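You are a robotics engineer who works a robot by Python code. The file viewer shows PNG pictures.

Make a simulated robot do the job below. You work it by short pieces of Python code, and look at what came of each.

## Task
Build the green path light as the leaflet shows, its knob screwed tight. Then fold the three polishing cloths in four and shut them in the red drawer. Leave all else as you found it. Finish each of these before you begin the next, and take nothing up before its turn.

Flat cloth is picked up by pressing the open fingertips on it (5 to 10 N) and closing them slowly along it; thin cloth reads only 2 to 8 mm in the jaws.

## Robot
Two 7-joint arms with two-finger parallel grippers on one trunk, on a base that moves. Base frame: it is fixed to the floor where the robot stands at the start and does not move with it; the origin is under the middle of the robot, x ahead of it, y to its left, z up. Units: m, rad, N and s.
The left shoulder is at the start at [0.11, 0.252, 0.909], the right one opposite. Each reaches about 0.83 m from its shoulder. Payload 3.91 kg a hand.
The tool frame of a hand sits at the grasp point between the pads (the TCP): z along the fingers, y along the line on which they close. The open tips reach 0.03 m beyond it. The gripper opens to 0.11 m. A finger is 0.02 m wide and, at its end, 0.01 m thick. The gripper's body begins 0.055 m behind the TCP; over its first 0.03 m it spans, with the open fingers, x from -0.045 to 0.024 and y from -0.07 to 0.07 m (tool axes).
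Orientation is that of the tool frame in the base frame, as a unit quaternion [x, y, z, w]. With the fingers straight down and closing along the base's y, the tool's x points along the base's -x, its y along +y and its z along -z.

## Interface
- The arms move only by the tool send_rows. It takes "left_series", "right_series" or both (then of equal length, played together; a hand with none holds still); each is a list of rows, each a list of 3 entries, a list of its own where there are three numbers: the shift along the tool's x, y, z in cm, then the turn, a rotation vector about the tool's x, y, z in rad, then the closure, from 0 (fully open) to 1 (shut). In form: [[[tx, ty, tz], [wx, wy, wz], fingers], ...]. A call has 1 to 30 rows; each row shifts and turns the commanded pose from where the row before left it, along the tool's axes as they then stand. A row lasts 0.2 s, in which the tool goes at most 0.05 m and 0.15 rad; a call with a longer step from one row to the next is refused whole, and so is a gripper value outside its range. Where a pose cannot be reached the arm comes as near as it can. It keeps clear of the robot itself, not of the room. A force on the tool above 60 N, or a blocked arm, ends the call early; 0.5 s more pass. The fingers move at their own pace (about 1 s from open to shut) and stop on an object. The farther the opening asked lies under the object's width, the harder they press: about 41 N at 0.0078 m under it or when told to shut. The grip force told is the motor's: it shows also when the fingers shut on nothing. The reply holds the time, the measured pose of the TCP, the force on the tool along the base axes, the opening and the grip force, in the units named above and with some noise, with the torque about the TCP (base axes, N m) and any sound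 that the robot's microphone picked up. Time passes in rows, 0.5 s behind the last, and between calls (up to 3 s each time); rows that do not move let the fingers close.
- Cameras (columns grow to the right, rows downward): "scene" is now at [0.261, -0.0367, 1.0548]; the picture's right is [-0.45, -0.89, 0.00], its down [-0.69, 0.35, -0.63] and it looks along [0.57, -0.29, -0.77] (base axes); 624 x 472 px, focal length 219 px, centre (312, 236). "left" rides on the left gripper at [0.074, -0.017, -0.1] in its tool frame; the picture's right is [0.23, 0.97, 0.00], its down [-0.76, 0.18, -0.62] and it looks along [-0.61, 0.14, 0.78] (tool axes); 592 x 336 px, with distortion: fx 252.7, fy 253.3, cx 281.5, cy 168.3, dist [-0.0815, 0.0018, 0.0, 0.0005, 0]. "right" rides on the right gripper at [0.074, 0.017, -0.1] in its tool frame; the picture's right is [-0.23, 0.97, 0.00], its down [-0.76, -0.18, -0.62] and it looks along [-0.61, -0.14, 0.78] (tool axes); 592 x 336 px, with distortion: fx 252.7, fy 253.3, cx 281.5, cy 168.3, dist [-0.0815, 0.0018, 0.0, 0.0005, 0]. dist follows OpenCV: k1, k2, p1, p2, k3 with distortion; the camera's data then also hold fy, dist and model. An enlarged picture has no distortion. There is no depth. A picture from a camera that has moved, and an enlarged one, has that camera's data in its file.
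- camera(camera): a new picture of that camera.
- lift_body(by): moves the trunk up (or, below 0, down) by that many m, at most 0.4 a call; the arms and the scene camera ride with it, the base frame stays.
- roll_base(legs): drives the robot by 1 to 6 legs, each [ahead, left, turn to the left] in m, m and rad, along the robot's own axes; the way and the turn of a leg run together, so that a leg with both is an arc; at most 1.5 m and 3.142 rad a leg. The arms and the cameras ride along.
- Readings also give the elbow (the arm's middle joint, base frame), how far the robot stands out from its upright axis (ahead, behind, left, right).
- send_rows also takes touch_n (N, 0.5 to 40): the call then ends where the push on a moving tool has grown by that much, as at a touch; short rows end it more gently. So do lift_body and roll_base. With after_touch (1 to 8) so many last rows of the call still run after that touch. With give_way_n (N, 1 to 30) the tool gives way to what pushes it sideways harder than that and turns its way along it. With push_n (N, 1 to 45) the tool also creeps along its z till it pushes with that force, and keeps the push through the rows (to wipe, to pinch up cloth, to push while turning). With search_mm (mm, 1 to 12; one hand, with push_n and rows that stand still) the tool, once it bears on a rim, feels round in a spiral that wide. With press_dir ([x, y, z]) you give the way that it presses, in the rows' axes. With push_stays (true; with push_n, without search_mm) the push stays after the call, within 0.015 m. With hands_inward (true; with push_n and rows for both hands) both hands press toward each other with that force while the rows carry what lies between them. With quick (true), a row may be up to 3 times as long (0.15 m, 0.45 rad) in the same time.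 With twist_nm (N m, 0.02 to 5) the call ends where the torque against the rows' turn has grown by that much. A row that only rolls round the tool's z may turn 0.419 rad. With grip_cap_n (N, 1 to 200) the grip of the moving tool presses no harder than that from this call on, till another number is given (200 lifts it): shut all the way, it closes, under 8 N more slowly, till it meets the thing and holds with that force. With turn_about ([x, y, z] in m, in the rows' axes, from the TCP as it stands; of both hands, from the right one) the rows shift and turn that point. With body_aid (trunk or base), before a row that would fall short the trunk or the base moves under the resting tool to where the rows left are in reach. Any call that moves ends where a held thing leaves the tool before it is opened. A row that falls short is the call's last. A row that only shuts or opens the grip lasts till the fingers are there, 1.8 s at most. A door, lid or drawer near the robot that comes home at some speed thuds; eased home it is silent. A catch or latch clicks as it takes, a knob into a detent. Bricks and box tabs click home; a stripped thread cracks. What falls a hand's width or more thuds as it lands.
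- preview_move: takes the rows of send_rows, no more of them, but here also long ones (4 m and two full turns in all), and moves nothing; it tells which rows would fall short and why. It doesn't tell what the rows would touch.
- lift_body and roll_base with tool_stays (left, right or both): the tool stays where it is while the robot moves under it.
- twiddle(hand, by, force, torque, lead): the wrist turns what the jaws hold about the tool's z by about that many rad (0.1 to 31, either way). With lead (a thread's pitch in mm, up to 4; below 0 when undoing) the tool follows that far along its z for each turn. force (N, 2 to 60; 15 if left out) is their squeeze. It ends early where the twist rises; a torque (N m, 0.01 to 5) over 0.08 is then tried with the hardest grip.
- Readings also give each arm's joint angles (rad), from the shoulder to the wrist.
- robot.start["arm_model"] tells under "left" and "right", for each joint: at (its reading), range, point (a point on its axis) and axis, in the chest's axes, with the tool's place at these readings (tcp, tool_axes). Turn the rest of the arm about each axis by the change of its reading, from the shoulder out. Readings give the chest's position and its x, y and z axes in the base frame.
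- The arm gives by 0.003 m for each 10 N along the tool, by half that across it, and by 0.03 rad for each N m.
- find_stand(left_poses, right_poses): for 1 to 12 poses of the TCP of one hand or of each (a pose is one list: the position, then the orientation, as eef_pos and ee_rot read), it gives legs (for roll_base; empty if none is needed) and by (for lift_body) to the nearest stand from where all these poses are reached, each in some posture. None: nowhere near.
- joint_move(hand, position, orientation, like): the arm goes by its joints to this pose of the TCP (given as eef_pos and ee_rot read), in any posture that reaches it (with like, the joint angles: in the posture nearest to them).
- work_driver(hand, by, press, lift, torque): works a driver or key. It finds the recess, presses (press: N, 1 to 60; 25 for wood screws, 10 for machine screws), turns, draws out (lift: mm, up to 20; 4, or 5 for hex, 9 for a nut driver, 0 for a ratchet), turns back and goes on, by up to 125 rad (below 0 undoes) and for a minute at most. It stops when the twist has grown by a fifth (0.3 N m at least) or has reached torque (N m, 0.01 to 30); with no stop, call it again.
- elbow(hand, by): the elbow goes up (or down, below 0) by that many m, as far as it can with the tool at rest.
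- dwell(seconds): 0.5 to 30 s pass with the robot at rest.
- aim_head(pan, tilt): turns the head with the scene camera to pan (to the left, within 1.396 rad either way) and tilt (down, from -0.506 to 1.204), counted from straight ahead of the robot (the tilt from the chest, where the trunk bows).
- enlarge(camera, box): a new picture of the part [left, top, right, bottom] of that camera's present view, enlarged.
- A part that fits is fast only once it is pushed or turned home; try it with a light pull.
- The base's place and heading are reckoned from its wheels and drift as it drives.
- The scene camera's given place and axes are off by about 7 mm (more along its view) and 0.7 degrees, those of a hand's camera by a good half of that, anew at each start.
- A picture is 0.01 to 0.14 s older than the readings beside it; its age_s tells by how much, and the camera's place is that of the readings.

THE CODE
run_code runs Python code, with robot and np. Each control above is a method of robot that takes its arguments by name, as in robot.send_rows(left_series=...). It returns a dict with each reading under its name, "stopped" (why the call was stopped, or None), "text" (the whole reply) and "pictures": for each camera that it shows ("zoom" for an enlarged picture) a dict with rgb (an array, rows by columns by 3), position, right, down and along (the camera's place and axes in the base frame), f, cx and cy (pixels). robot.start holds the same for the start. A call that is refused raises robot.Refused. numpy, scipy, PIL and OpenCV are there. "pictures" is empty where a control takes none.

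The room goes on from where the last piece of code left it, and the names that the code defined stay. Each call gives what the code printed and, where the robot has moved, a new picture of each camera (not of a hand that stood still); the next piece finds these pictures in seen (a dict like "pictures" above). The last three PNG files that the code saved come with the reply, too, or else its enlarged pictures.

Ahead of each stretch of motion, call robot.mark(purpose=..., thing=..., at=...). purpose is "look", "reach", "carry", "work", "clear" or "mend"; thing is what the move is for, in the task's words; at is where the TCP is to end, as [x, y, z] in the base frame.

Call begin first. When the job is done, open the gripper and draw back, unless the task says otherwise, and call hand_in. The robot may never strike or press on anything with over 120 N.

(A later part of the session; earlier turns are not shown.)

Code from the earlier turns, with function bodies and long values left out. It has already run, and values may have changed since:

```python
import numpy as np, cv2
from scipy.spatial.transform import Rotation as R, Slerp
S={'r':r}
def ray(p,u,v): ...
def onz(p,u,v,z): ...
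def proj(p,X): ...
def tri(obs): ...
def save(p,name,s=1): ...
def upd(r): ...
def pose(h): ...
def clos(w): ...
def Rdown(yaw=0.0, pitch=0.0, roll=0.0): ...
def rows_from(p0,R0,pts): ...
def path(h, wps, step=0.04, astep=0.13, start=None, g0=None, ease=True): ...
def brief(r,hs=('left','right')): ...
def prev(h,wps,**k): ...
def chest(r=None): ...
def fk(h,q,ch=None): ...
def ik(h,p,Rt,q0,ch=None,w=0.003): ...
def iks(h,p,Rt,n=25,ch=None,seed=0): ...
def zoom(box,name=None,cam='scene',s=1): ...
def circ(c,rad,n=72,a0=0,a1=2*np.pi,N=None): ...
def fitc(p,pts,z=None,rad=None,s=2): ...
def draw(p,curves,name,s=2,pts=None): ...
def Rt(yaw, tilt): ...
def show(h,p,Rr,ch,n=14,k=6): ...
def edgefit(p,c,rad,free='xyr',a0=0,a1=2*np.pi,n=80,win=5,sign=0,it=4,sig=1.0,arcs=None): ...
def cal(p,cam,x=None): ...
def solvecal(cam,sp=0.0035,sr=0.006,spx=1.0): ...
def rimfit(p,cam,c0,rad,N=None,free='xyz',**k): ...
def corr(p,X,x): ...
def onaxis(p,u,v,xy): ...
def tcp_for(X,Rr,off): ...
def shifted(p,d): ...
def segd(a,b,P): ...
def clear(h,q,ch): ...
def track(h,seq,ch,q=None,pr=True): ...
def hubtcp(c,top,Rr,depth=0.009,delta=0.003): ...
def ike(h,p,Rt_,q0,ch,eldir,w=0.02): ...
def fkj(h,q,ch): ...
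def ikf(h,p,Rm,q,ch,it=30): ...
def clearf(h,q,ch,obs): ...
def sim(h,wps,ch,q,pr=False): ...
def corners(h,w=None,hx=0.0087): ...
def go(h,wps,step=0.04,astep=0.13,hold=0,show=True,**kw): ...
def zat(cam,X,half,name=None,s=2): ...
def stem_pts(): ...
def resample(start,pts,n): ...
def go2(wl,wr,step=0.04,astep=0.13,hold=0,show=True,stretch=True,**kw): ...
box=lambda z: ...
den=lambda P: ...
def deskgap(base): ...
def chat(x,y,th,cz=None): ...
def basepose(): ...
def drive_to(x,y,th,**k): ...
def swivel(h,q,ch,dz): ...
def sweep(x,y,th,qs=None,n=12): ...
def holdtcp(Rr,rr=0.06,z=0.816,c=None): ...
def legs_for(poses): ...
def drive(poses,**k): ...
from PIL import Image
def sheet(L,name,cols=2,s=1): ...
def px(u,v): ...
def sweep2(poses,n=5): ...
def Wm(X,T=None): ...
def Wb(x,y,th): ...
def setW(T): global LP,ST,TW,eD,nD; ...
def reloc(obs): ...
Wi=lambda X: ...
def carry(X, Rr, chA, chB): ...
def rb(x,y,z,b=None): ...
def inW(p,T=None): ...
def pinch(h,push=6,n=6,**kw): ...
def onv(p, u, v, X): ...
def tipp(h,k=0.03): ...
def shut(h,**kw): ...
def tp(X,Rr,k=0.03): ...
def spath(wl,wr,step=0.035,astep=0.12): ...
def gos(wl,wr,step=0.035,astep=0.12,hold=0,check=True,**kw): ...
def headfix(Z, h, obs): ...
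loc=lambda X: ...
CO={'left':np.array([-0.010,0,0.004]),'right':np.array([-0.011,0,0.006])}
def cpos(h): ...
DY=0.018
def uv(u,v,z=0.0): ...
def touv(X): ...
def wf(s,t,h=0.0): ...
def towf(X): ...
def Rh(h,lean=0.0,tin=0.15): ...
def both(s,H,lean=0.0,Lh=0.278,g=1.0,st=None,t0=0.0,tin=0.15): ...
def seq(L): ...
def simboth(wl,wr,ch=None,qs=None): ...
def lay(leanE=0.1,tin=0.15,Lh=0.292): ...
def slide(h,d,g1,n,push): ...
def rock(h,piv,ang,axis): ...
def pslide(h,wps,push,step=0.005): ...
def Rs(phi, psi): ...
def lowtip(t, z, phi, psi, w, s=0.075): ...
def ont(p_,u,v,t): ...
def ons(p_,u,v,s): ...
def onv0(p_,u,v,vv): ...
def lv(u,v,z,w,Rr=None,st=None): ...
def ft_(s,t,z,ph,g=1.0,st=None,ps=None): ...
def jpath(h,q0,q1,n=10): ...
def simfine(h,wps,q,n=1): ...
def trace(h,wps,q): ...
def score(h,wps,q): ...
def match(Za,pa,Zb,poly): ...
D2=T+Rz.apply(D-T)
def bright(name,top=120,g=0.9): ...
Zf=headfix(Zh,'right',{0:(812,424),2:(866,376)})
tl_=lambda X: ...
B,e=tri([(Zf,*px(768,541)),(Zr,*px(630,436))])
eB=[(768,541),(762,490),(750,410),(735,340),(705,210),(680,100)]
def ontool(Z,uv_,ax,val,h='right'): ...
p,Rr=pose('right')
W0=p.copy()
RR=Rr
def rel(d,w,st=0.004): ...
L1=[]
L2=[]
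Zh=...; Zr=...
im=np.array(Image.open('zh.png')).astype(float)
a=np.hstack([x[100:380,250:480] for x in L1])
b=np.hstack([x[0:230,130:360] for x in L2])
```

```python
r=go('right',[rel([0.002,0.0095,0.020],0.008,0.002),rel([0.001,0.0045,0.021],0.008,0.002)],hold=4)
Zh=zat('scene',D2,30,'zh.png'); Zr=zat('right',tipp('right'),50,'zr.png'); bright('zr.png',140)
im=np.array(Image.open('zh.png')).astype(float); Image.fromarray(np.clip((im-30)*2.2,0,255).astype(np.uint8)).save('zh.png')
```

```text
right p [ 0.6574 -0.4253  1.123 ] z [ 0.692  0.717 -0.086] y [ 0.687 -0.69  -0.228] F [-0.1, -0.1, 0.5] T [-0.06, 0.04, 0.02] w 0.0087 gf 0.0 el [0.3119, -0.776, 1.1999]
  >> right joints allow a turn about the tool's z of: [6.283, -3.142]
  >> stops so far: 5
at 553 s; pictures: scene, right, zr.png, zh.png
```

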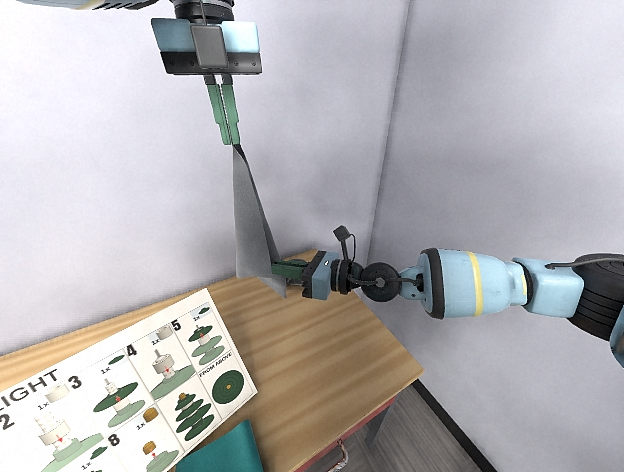

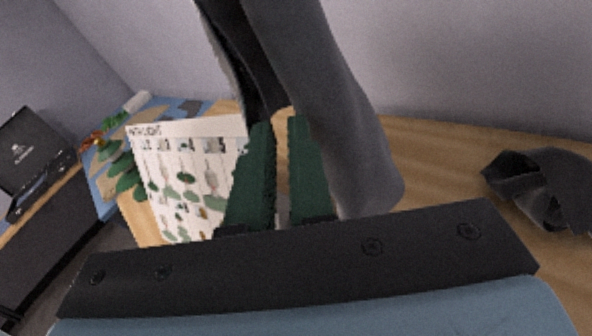

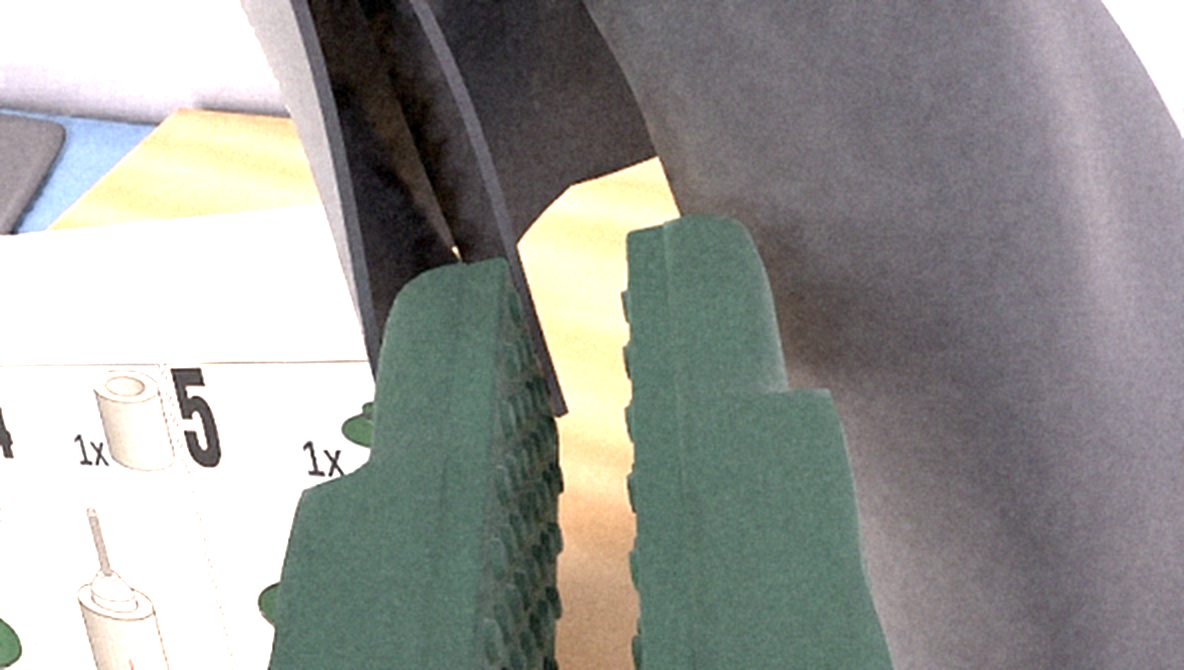

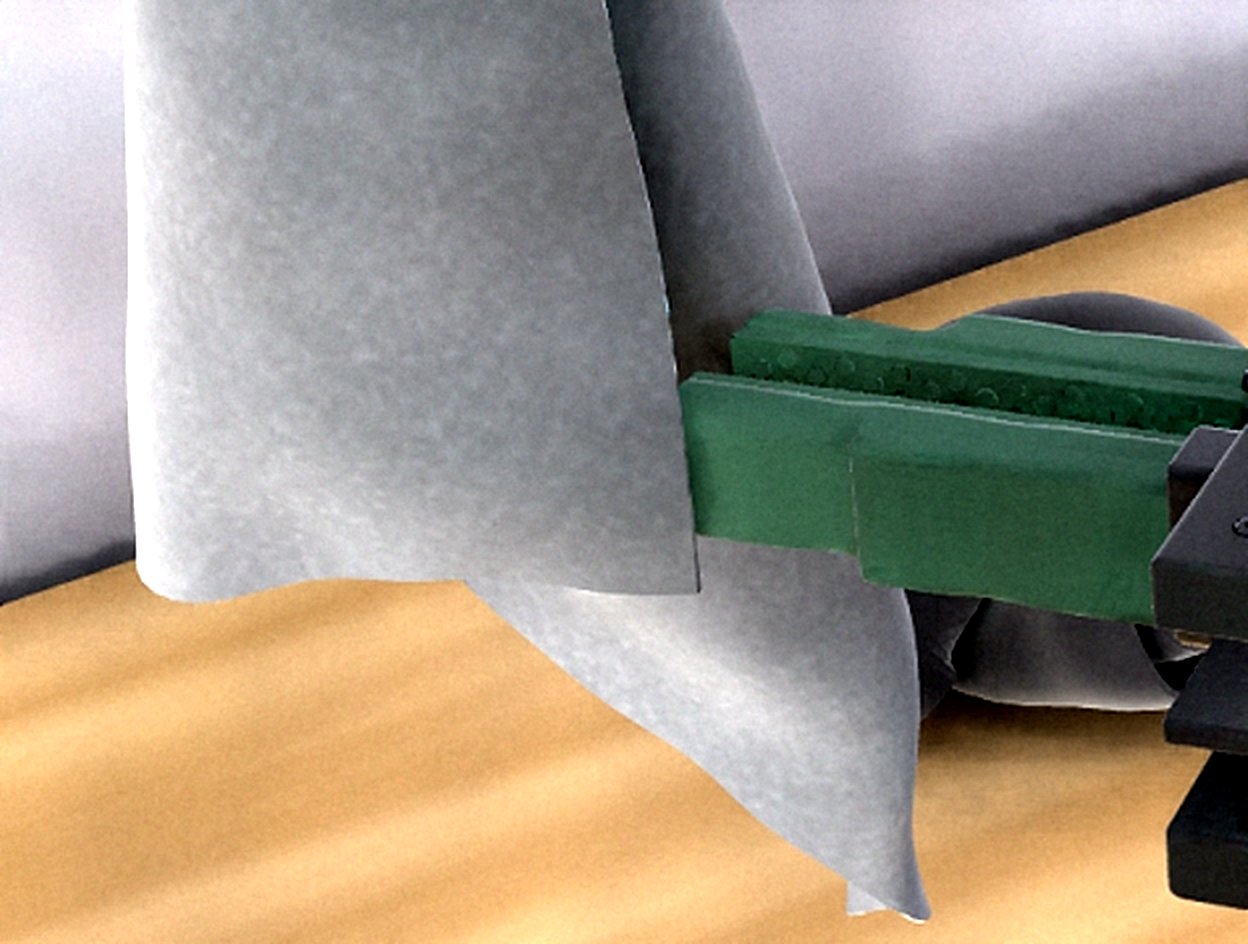

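```python
print('D if x=-0.009',ontool(Zr,(562,414),0,-0.009))
r=go('right',[rel([0.001,0.0015,0.023],0.008,0.002),rel([0.001,0.000,0.042],0.008,0.003)],hold=3)
Zh=zat('scene',D2,30,'zh.png'); Zr=zat('right',tipp('right'),50,'zr.png'); bright('zr.png',140)
im=np.array(Image.open('zh.png')).astype(float); Image.fromarray(np.clip((im-30)*2.2,0,255).astype(np.uint8)).save('zh.png')
```

```text
D if x=-0.009 [-0.009  -0.0052  0.0343]
right p [ 0.6695 -0.4078  1.1218] z [ 0.693  0.716 -0.087] y [ 0.686 -0.692 -0.226] F [-0.4, 0.0, 0.3] T [-0.05, 0.01, -0.03] w 0.0072 gf 0.0 el [0.331, -0.7629, 1.206]
  >> right joints allow a turn about the tool's z of: [6.283, -3.142]
  >> stops so far: 5
at 555 s; pictures: scene, right, zr.png, zh.png
```

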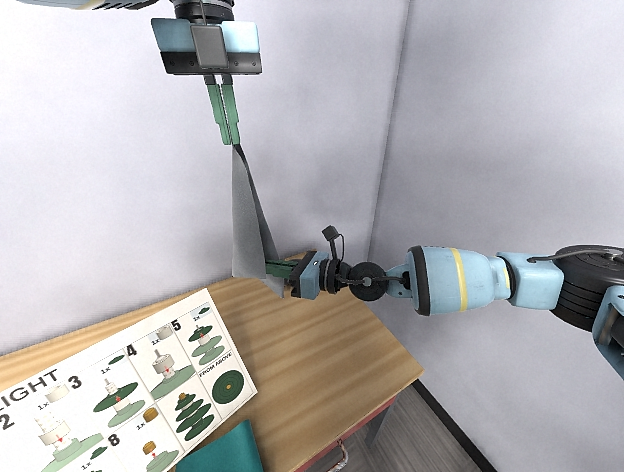

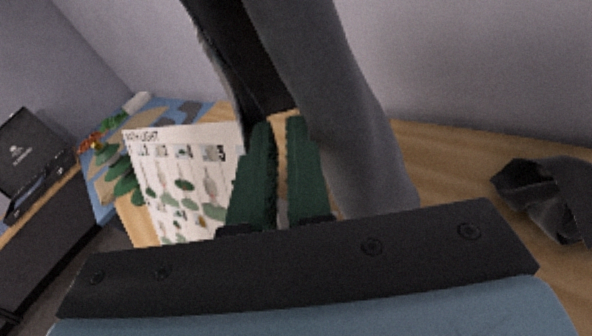

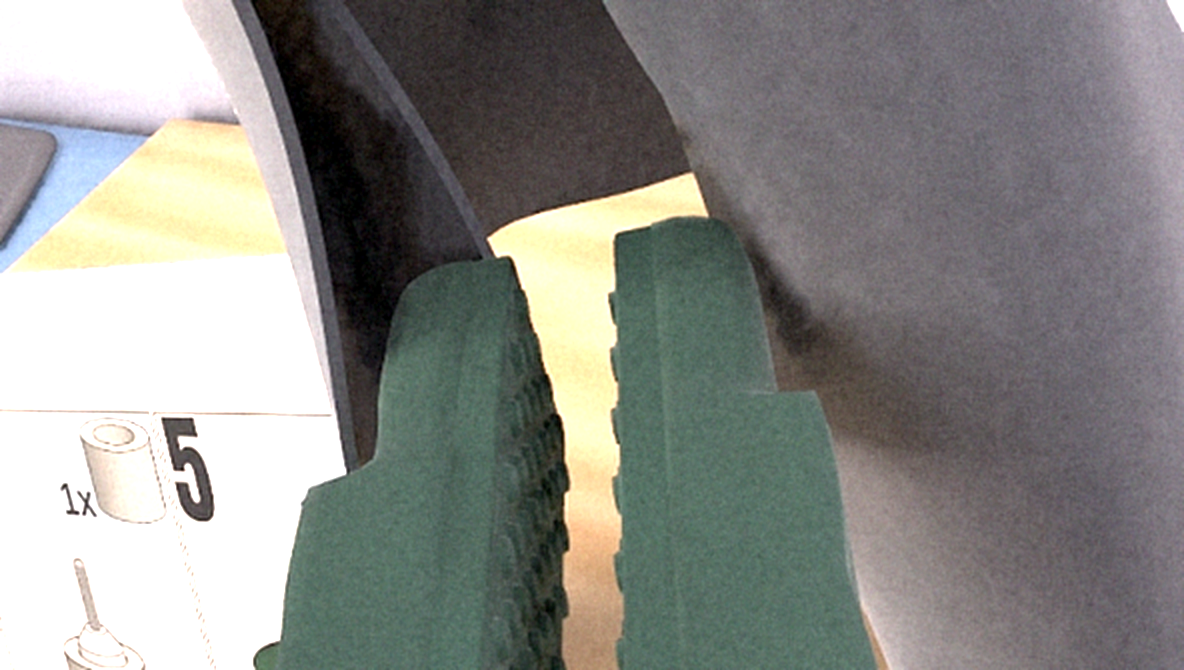

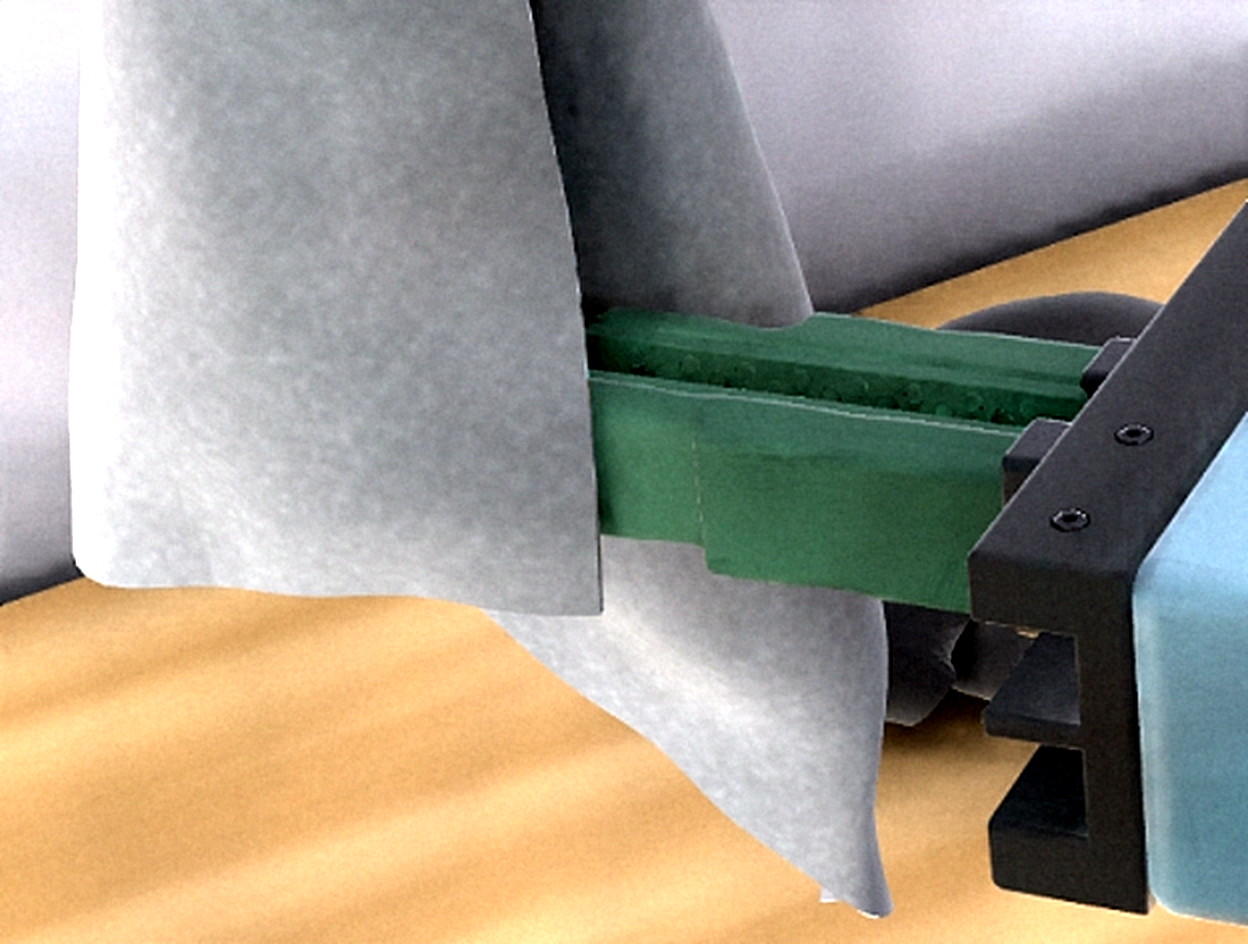

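```python
r=go('right',[rel([0.0,-0.001,0.037],0.010,0.003),rel([-0.001,-0.005,0.037],0.014,0.002)],hold=5)
Zh=zat('scene',D2,30,'zh.png'); Zr=zat('right',tipp('right'),50,'zr.png'); bright('zr.png',140)
im=np.array(Image.open('zh.png')).astype(float); Image.fromarray(np.clip((im-30)*2.2,0,255).astype(np.uint8)).save('zh.png')
```

```text
right p [ 0.6621 -0.4071  1.1217] z [ 0.7    0.709 -0.086] y [ 0.679 -0.698 -0.225] F [-0.2, -0.1, 0.5] T [-0.06, 0.04, 0.01] w 0.0141 gf 0.0 el [0.33, -0.7651, 1.215]
  >> right joints allow a turn about the tool's z of: [6.283, -3.142]
  >> stops so far: 5
at 558 s; pictures: scene, right, zr.png, zh.png
```

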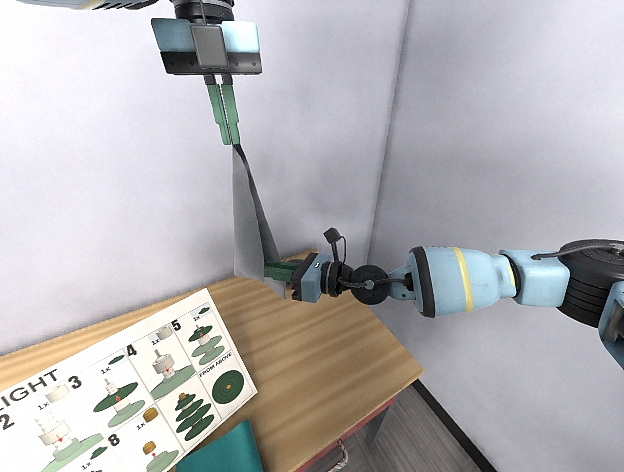

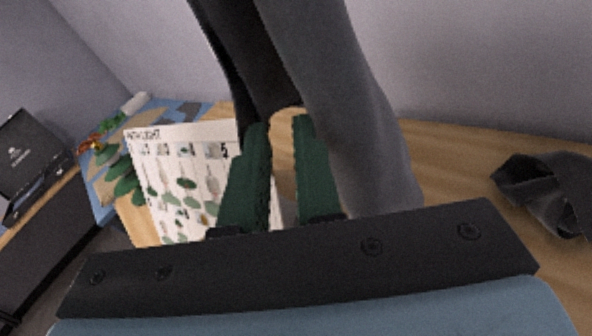

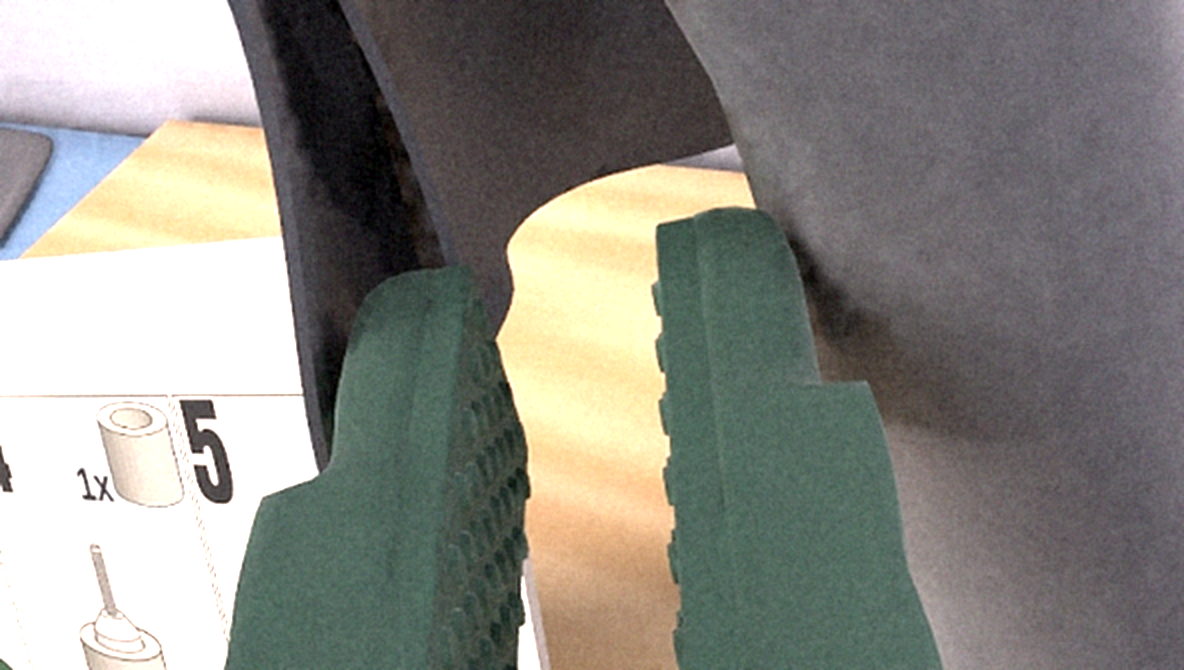

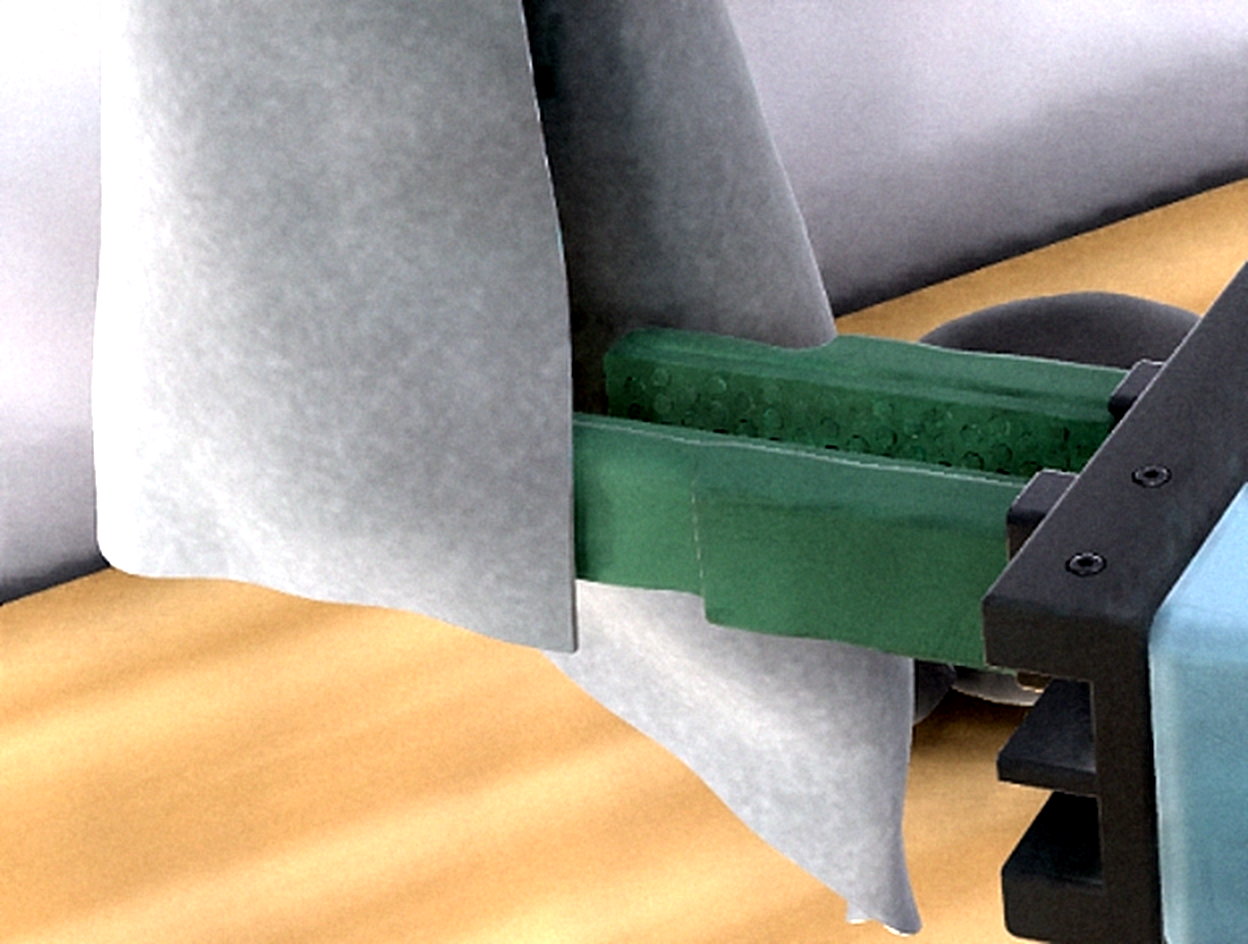

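```python
r=go('right',[rel([-0.001,-0.005,0.022],0.014,0.003)],hold=5)
Zh=zat('scene',D2,30,'zh.png'); Zr=zat('right',tipp('right'),50,'zr.png'); bright('zr.png',140)
im=np.array(Image.open('zh.png')).astype(float); Image.fromarray(np.clip((im-30)*2.2,0,255).astype(np.uint8)).save('zh.png')
```

```text
right p [ 0.6513 -0.4179  1.1222] z [ 0.693  0.716 -0.087] y [ 0.686 -0.692 -0.226] F [-0.1, 0.0, 0.8] T [-0.08, 0.06, 0.0] w 0.0141 gf 0.0 el [0.316, -0.775, 1.2089]
  >> right joints allow a turn about the tool's z of: [6.283, -3.142]
  >> stops so far: 5
at 560 s; pictures: scene, right, zr.png, zh.png
```

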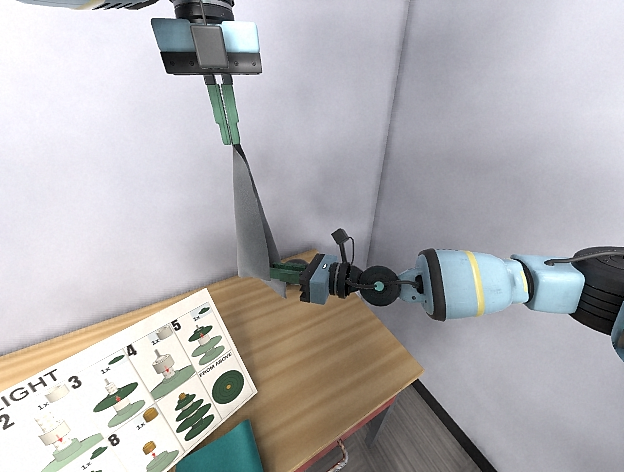

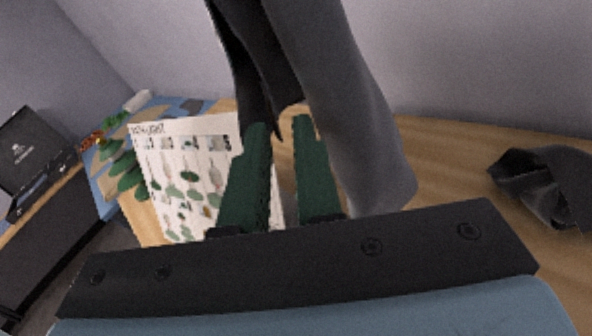

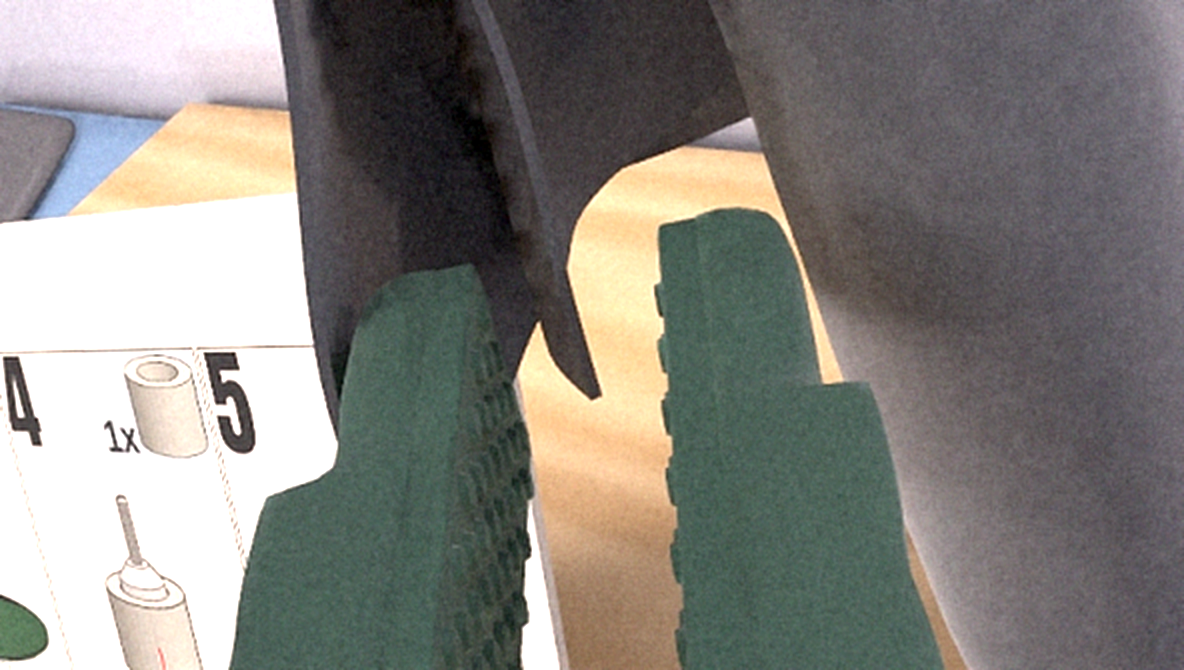

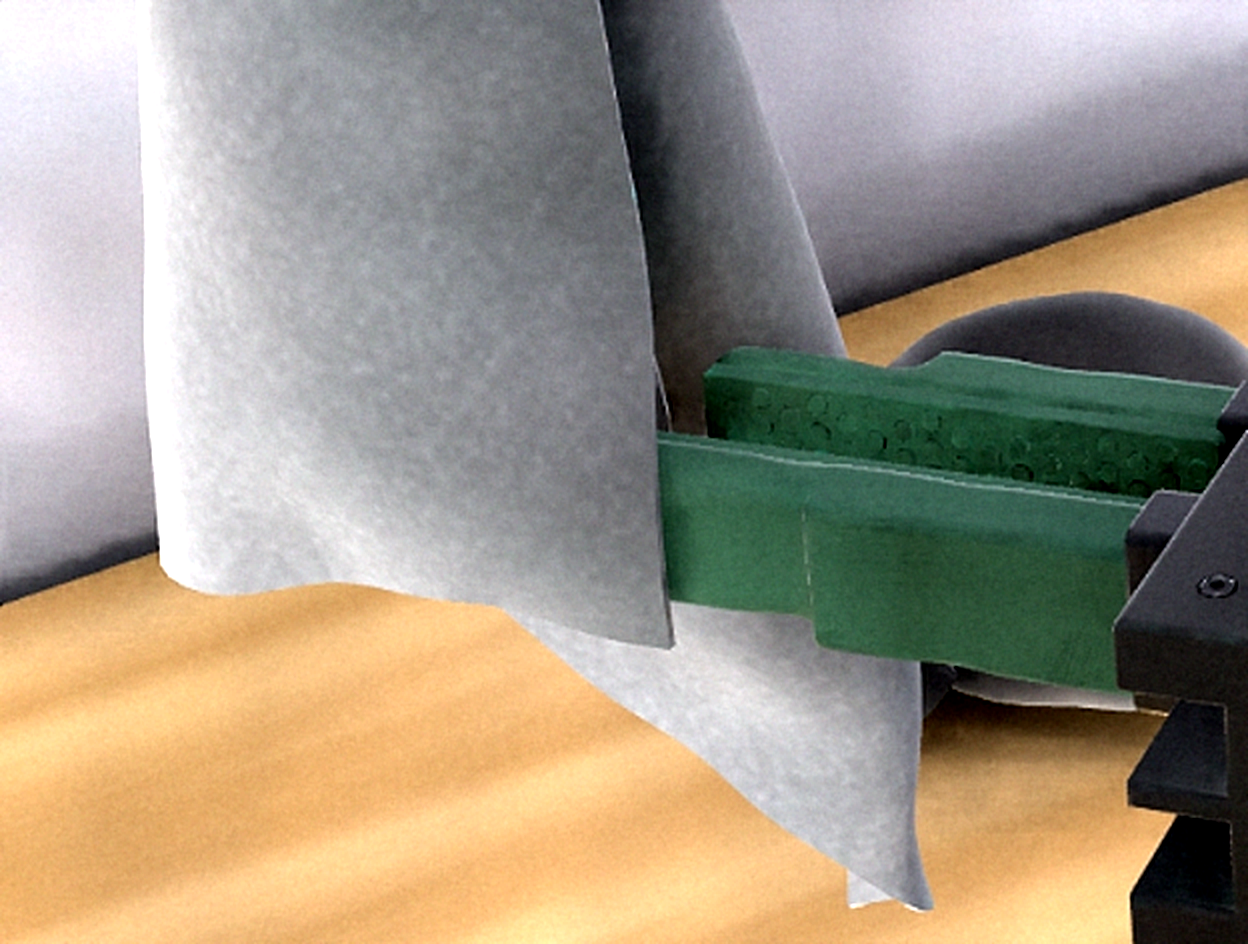

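```python
print(proj(Zh,corners('right'))*2)
Zf=headfix(Zh,'right',{2:(704,376)}); p,Rr=pose('right')
b=match(Zf,(669,420),Zr,[(598,398),(575,330),(555,260),(530,170),(505,70)]); print('D edge',Rr.inv().apply(b[1]-p).round(4),b[0],b[2])
zD=Rr.inv().apply(b[1]-p)[2]; Dt=ontool(Zr,(596,398),2,zD-0.001); print('D',Dt)
d=np.array([np.clip(Dt[0]+0.010,-0.004,0.006),-0.002,Dt[2]-0.003]); print(d)
r=go('right',[(p+Rr.apply(d),RR,clos(0.014),0.016)],hold=2)
Zh=zat('scene',D2,30,'zh.png'); Zr=zat('right',tipp('right'),50,'zr.png'); bright('zr.png',140)
im=np.array(Image.open('zh.png')).astype(float); Image.fromarray(np.clip((im-30)*2.2,0,255).astype(np.uint8)).save('zh.png')
```

```text
[[622.1414 399.2405]
 [634.9948 516.5399]
 [673.6424 350.8685]
 [685.4827 465.658 ]]
offset [30. 25.]
D edge [ 0.0063 -0.0016  0.0308] 4.661326072309282e-05 [561.2069 281.7241]
D [-0.0051 -0.0011  0.0298]
[ 0.0049 -0.002   0.0268]
right p [ 0.6693 -0.3973  1.1255] z [ 0.693  0.716 -0.087] y [ 0.686 -0.692 -0.226] F [-0.2, -0.3, 0.3] T [-0.04, 0.02, 0.01] w 0.0141 gf 0.0 el [0.3389, -0.758, 1.2181]
  >> right joints allow a turn about the tool's z of: [6.283, -3.142]
  >> stops so far: 5
at 562 s; pictures: scene, right, zr.png, zh.png
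```

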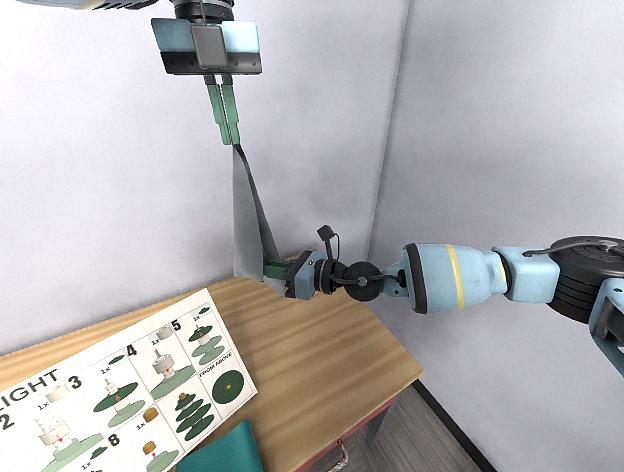

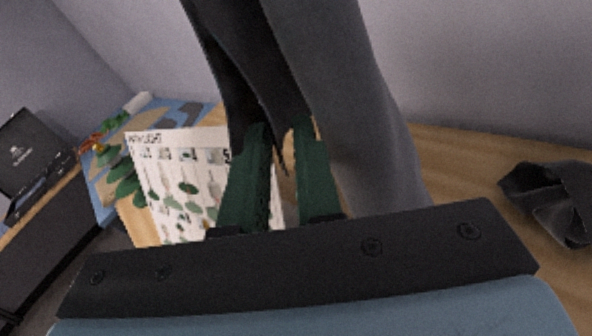

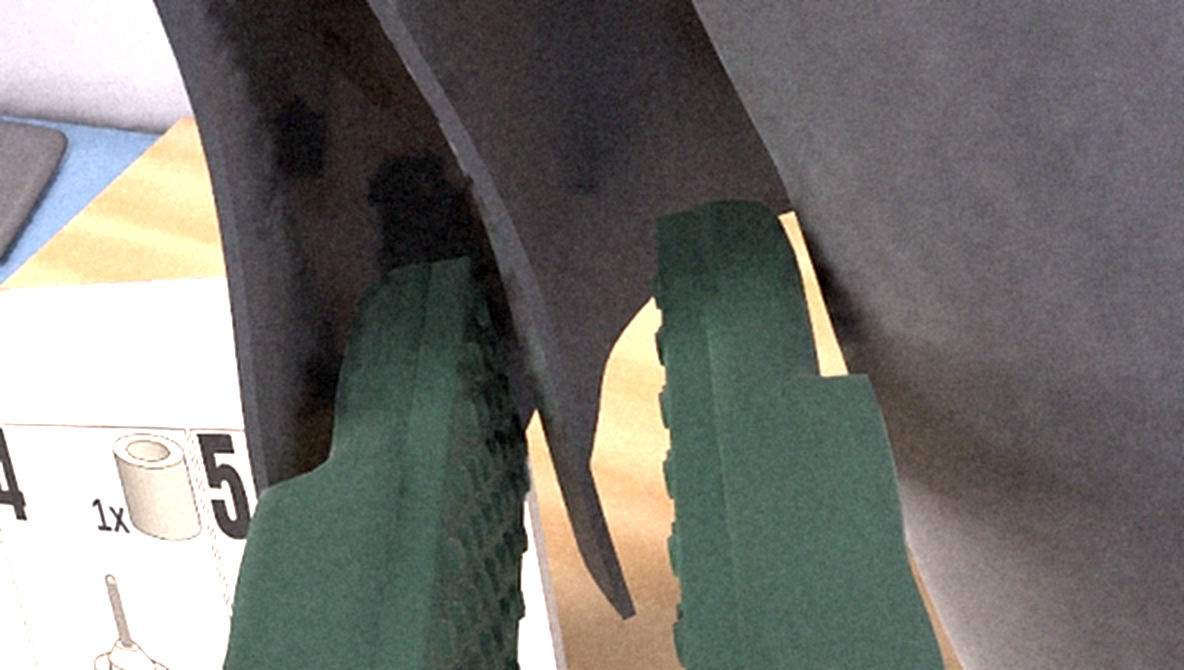

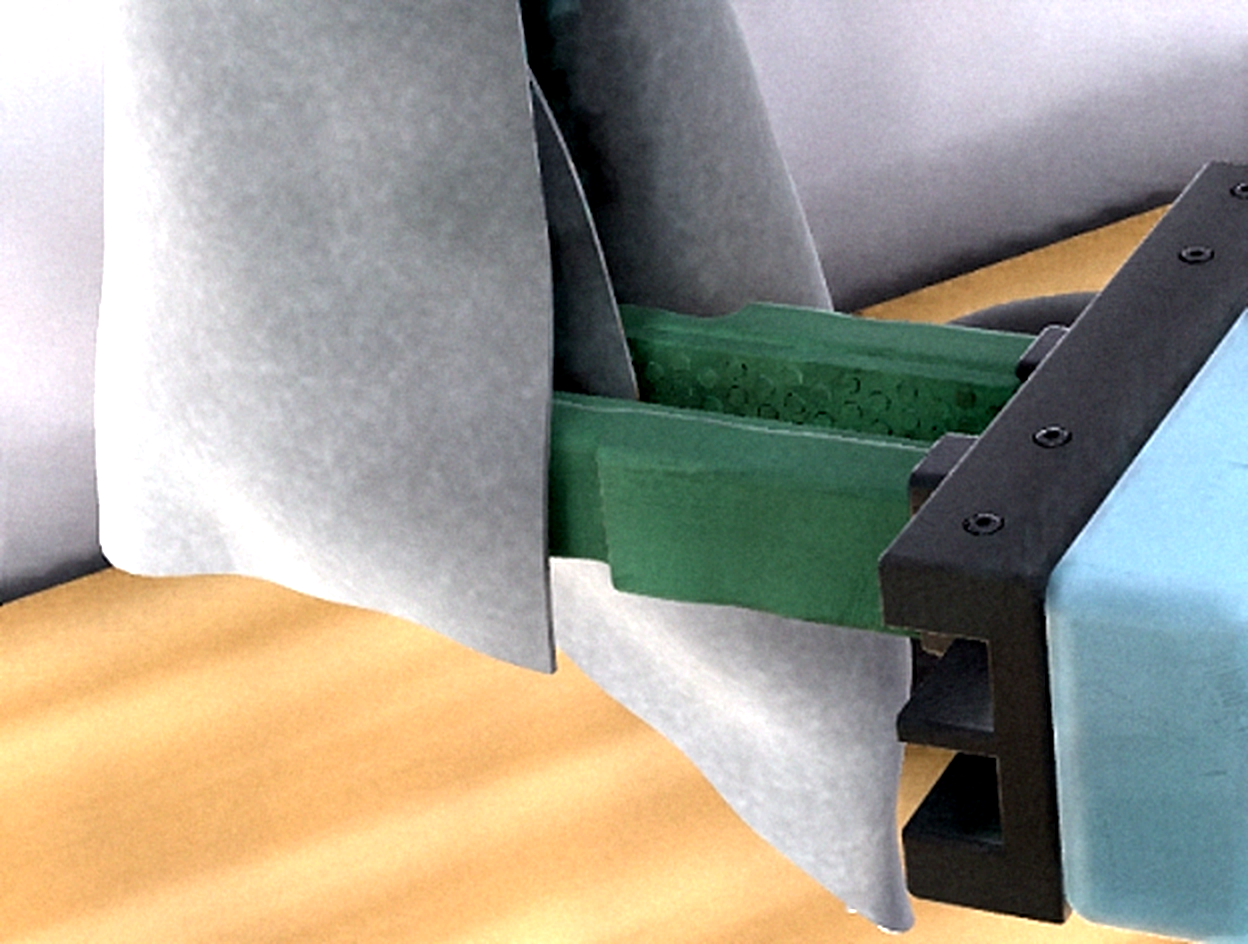

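```python
q_=dict(Zh); q_['cx']=Zh['cx']+15; q_['cy']=Zh['cy']+12.5; p,Rr=pose('right')
pl=[(628,616),(595,500),(555,400),(520,290),(480,190),(430,90),(378,0)]
for pa in ((636,395),(620,305),(600,225)): b=match(q_,pa,Zr,pl); print('edge',Rr.inv().apply(b[1]-p).round(4),round(b[0],4))
b=match(q_,(636,395),Zr,pl); zD=Rr.inv().apply(b[1]-p)[2]; Dt=ontool(Zr,(628,616),2,zD-0.001); print(Dt)
r=shut('right'); CO['right']=np.array([Dt[0],0,Dt[2]])
ch=chest(); qL=np.array(S['r']['left_joint angles']); qR=np.array(S['r']['right_joint angles']); print(qL,qR)
print(np.linalg.norm(cpos('left')-cpos('right')))
```

```text
edge [ 0.0052 -0.0005  0.0075] 0.0001
edge [ 0.0187 -0.0012  0.0079] 0.0001
edge [ 0.0308 -0.0028  0.0085] 0.0
[-0.0111  0.0002  0.0065]
right p [ 0.6693 -0.3973  1.1254] z [ 0.692  0.717 -0.086] y [ 0.687 -0.69  -0.228] F [-0.2, 0.0, 0.4] T [-0.04, 0.02, -0.03] w 0.0018 gf 41.1 el [0.3401, -0.7581, 1.218]
  >> right joints allow a turn about the tool's z of: [6.283, -3.142]
  >> stops so far: 5
[ 2.519  0.037 -2.03   0.745 -0.756  1.888  0.848] [ 1.658  0.567 -1.792  1.874 -0.941 -0.206 -0.532]
0.28189294829674105
at 563 s; pictures: scene, right
```

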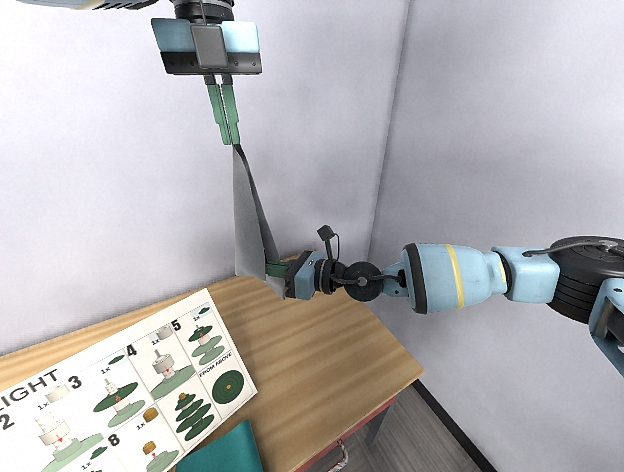

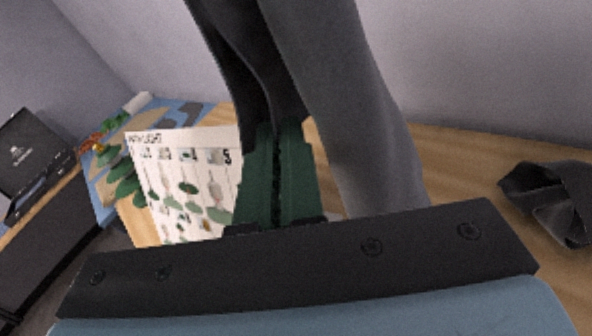

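```python
WF=dict(O=uv(0.045,0.121),f=DY); fs=R.from_euler('z',WF['f']).apply([1,0,0]); ft=R.from_euler('z',WF['f']).apply([0,1,0]); print(WF,CO)
SP=both(0.21,0.345,0.45,Lh=0.285); pl_,Rl_=pose('left'); pr_,Rr_=pose('right')
def mid(R0,R1,s): return R0*R.from_rotvec((R0.inv()*R1).as_rotvec()*s)
def cp(h,X,Rr): return np.array(X)-Rr.apply(CO[h])
A0,D0=cpos('left'),cpos('right'); A1=SP[0][0]+SP[0][1].apply(CO['left']); D1=SP[1][0]+SP[1][1].apply(CO['right'])
wl=[];wr_=[]
for s in (0.25,0.5,0.75,1.0):
    Dm=D0+(D1-D0)*s; a0=(A0-D0)/np.linalg.norm(A0-D0); a1=(A1-D1)/np.linalg.norm(A1-D1); an=np.arccos(a0@a1); d=(np.sin((1-s)*an)*a0+np.sin(s*an)*a1)/np.sin(an)
    L=0.275 if s<1 else np.linalg.norm(A1-D1); Am=Dm+d*L; Rl=mid(Rl_,SP[0][1],s); Rr=mid(Rr_,SP[1][1],s)
    wl.append((cp('left',Am,Rl),Rl,1)); wr_.append((cp('right',Dm,Rr),Rr,1))
LAY=[both(*a,Lh=0.293) for a in ((0.215,0.295,.45),(0.175,0.255,.42),(0.09,0.222,.35),(0,0.17,.25),(-0.055,0.125,.2))]
ARC=[both(*a,Lh=0.299,tin=0.05) for a in ((-0.02,0.118,.15),(0.058,0.09,.1),(0.10,0.028,.05),(0.106,0.012,0))]
print('left'); trace('left',wl+seq(LAY+ARC)[0],qL); print('right'); trace('right',wr_+seq(LAY+ARC)[1],qR);
```

```text
{'O': array([ 0.4858, -0.5902,  0.8   ]), 'f': 0.018} {'left': array([-0.0101,  0.    ,  0.0052]), 'right': array([-0.0111,  0.    ,  0.0065])}
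left
   [ 0.698 -0.367  1.383] e 0.000 mg 0.14 leaf 0.334 [ 2.57  0.14 -2.01  1.02 -0.87  1.76  0.61] el [ 0.54 -0.11  1.49]
   [ 0.693 -0.369  1.336] e 0.000 mg 0.28 leaf 0.330 [ 2.56  0.23 -1.99  1.32 -1.01  1.57  0.43] el [ 0.55 -0.08  1.48]
   [ 0.687 -0.399  1.262] e 0.000 mg 0.41 leaf 0.272 [ 2.49  0.23 -2.01  1.53 -1.2   1.35  0.31] el [ 0.57 -0.09  1.46]
   [ 0.68  -0.453  1.173] e 0.000 mg 0.49 leaf 0.227 [ 2.36  0.12 -2.06  1.6  -1.43  1.13  0.2 ] el [ 0.58 -0.13  1.43]
   [ 0.685 -0.449  1.123] e 0.000 mg 0.44 leaf 0.190 [ 2.29  0.11 -2.13  1.63 -1.52  1.05  0.28] el [ 0.59 -0.14  1.41]
   [ 0.646 -0.45   1.083] e 0.000 mg 0.42 leaf 0.178 [ 2.26  0.07 -2.15  1.73 -1.58  1.02  0.44] el [ 0.59 -0.15  1.4 ]
   [ 0.563 -0.451  1.051] e 0.000 mg 0.38 leaf 0.180 [ 2.25 -0.02 -2.12  1.87 -1.61  1.01  0.67] el [ 0.58 -0.18  1.4 ]
   [ 0.476 -0.453  1.   ] e 0.000 mg 0.25 leaf 0.204 [ 2.17 -0.16 -2.1   1.95 -1.67  0.97  0.92] el [ 0.57 -0.22  1.37]
   [ 0.422 -0.454  0.956] e 0.000 mg 0.13 leaf 0.232 [ 2.08 -0.27 -2.13  1.94 -1.76  0.95  1.09] el [ 0.55 -0.26  1.34]
   [ 0.459 -0.451  0.948] e 0.000 mg 0.16 leaf 0.215 [ 2.04 -0.21 -2.16  1.84 -1.59  0.95  0.84] el [ 0.57 -0.24  1.33]
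   [ 0.538 -0.45   0.92 ] e 0.000 mg 0.22 leaf 0.154 [ 1.95 -0.09 -2.23  1.67 -1.54  0.9   0.55] el [ 0.6  -0.21  1.3 ]
   [ 0.582 -0.449  0.858] e 0.000 mg 0.29 leaf 0.103 [ 1.78 -0.06 -2.28  1.45 -1.51  0.84  0.33] el [ 0.61 -0.2   1.24]
   [ 0.589 -0.449  0.842] e 0.000 mg 0.31 leaf 0.087 [ 1.72 -0.04 -2.26  1.37 -1.46  0.84  0.22] el [ 0.61 -0.2   1.22]
right
   [ 0.674 -0.477  1.14 ] e 0.000 mg 0.65 leaf 0.208 [ 1.71  0.7  -1.66  1.78 -1.03  0.31 -0.66] el [ 0.3  -0.78  1.24]
   [ 0.678 -0.557  1.152] e 0.000 mg 0.76 leaf 0.281 [ 1.82  0.74 -1.63  1.62 -1.05  0.72 -0.9 ] el [ 0.29 -0.79  1.27]
   [ 0.681 -0.638  1.163] e 0.000 mg 0.89 leaf 0.355 [ 1.93  0.73 -1.68  1.45 -1.14  1.   -1.16] el [ 0.29 -0.79  1.3 ]
   [ 0.685 -0.719  1.173] e 0.000 mg 0.82 leaf 0.429 [ 2.02  0.7  -1.75  1.3  -1.3   1.16 -1.44] el [ 0.3  -0.78  1.32]
   [ 0.69  -0.723  1.123] e 0.000 mg 0.80 leaf 0.470 [ 1.94  0.7  -1.77  1.3  -1.33  1.07 -1.45] el [ 0.3  -0.78  1.3 ]
   [ 0.65  -0.724  1.084] e 0.000 mg 0.75 leaf 0.467 [ 1.91  0.81 -1.81  1.47 -1.39  1.02 -1.38] el [ 0.27 -0.8   1.28]
   [ 0.568 -0.725  1.051] e 0.000 mg 0.69 leaf 0.469 [ 1.93  1.02 -1.88  1.76 -1.46  1.03 -1.3 ] el [ 0.21 -0.83  1.28]
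   [ 0.481 -0.727  1.   ] e 0.000 mg 0.55 leaf 0.477 [ 1.89  1.2  -1.96  1.97 -1.56  1.03 -1.26] el [ 0.15 -0.84  1.26]
   [ 0.427 -0.728  0.956] e 0.000 mg 0.46 leaf 0.483 [ 1.83  1.31 -2.02  2.05 -1.65  0.99 -1.26] el [ 0.11 -0.84  1.25]
   [ 0.464 -0.729  0.948] e 0.000 mg 0.50 leaf 0.463 [ 1.83  1.14 -2.03  1.96 -1.71  1.05 -1.14] el [ 0.17 -0.84  1.25]
   [ 0.543 -0.728  0.92 ] e 0.000 mg 0.54 leaf 0.434 [ 1.74  0.87 -2.    1.62 -1.58  1.03 -1.22] el [ 0.25 -0.81  1.24]
   [ 0.587 -0.727  0.858] e 0.000 mg 0.57 leaf 0.408 [ 1.6   0.66 -1.98  1.29 -1.5   1.   -1.35] el [ 0.31 -0.78  1.2 ]
   [ 0.594 -0.727  0.843] e 0.000 mg 0.59 leaf 0.403 [ 1.56  0.59 -1.98  1.17 -1.45  1.04 -1.41] el [ 0.33 -0.76  1.19]
at 563 s; pictures: none, as the robot has not moved
```

```python
WF=dict(O=uv(0.055,0.121),f=DY); SP=both(0.21,0.335,0.45,Lh=0.288); wl[-1]=SP[0]; wr_[-1]=SP[1]
robot.mark(purpose='work',thing='grey polishing cloth (spread it)',at=SP[1][0].tolist())
r=gos(wl,wr_,step=0.025,astep=0.1,hold=6); print(r.get('left_joint angles'),r.get('right_joint angles'))
Zh=zat('scene',wf(0.21,0,0.18),110,'zh.png')
```

```text
left p [ 0.6906 -0.4516  1.163 ] z [ 0.435 -0.142 -0.889] y [-0.899 -0.018 -0.437] F [0.1, 0.2, -0.6] T [-0.06, -0.01, 0.03] w 0.0018 gf 40.9 el [0.5841, -0.1299, 1.4229]
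right p [ 0.6952 -0.7211  1.1634] z [ 0.433  0.157 -0.888] y [0.898 0.014 0.441] F [0.0, -0.1, 0.0] T [0.03, -0.01, -0.02] w 0.0018 gf 40.9 el [0.3061, -0.7768, 1.3082]
  >> left joints allow a turn about the tool's z of: [3.142, -2.793]
  >> right joints allow a turn about the tool's z of: [4.712, -1.571]
  >> stops so far: 5
[2.321, 0.124, -2.077, 1.578, -1.459, 1.112, 0.195] [1.958, 0.674, -1.7, 1.248, -1.328, 1.162, -1.454]
at 567 s; pictures: scene, right, left, zh.png
```

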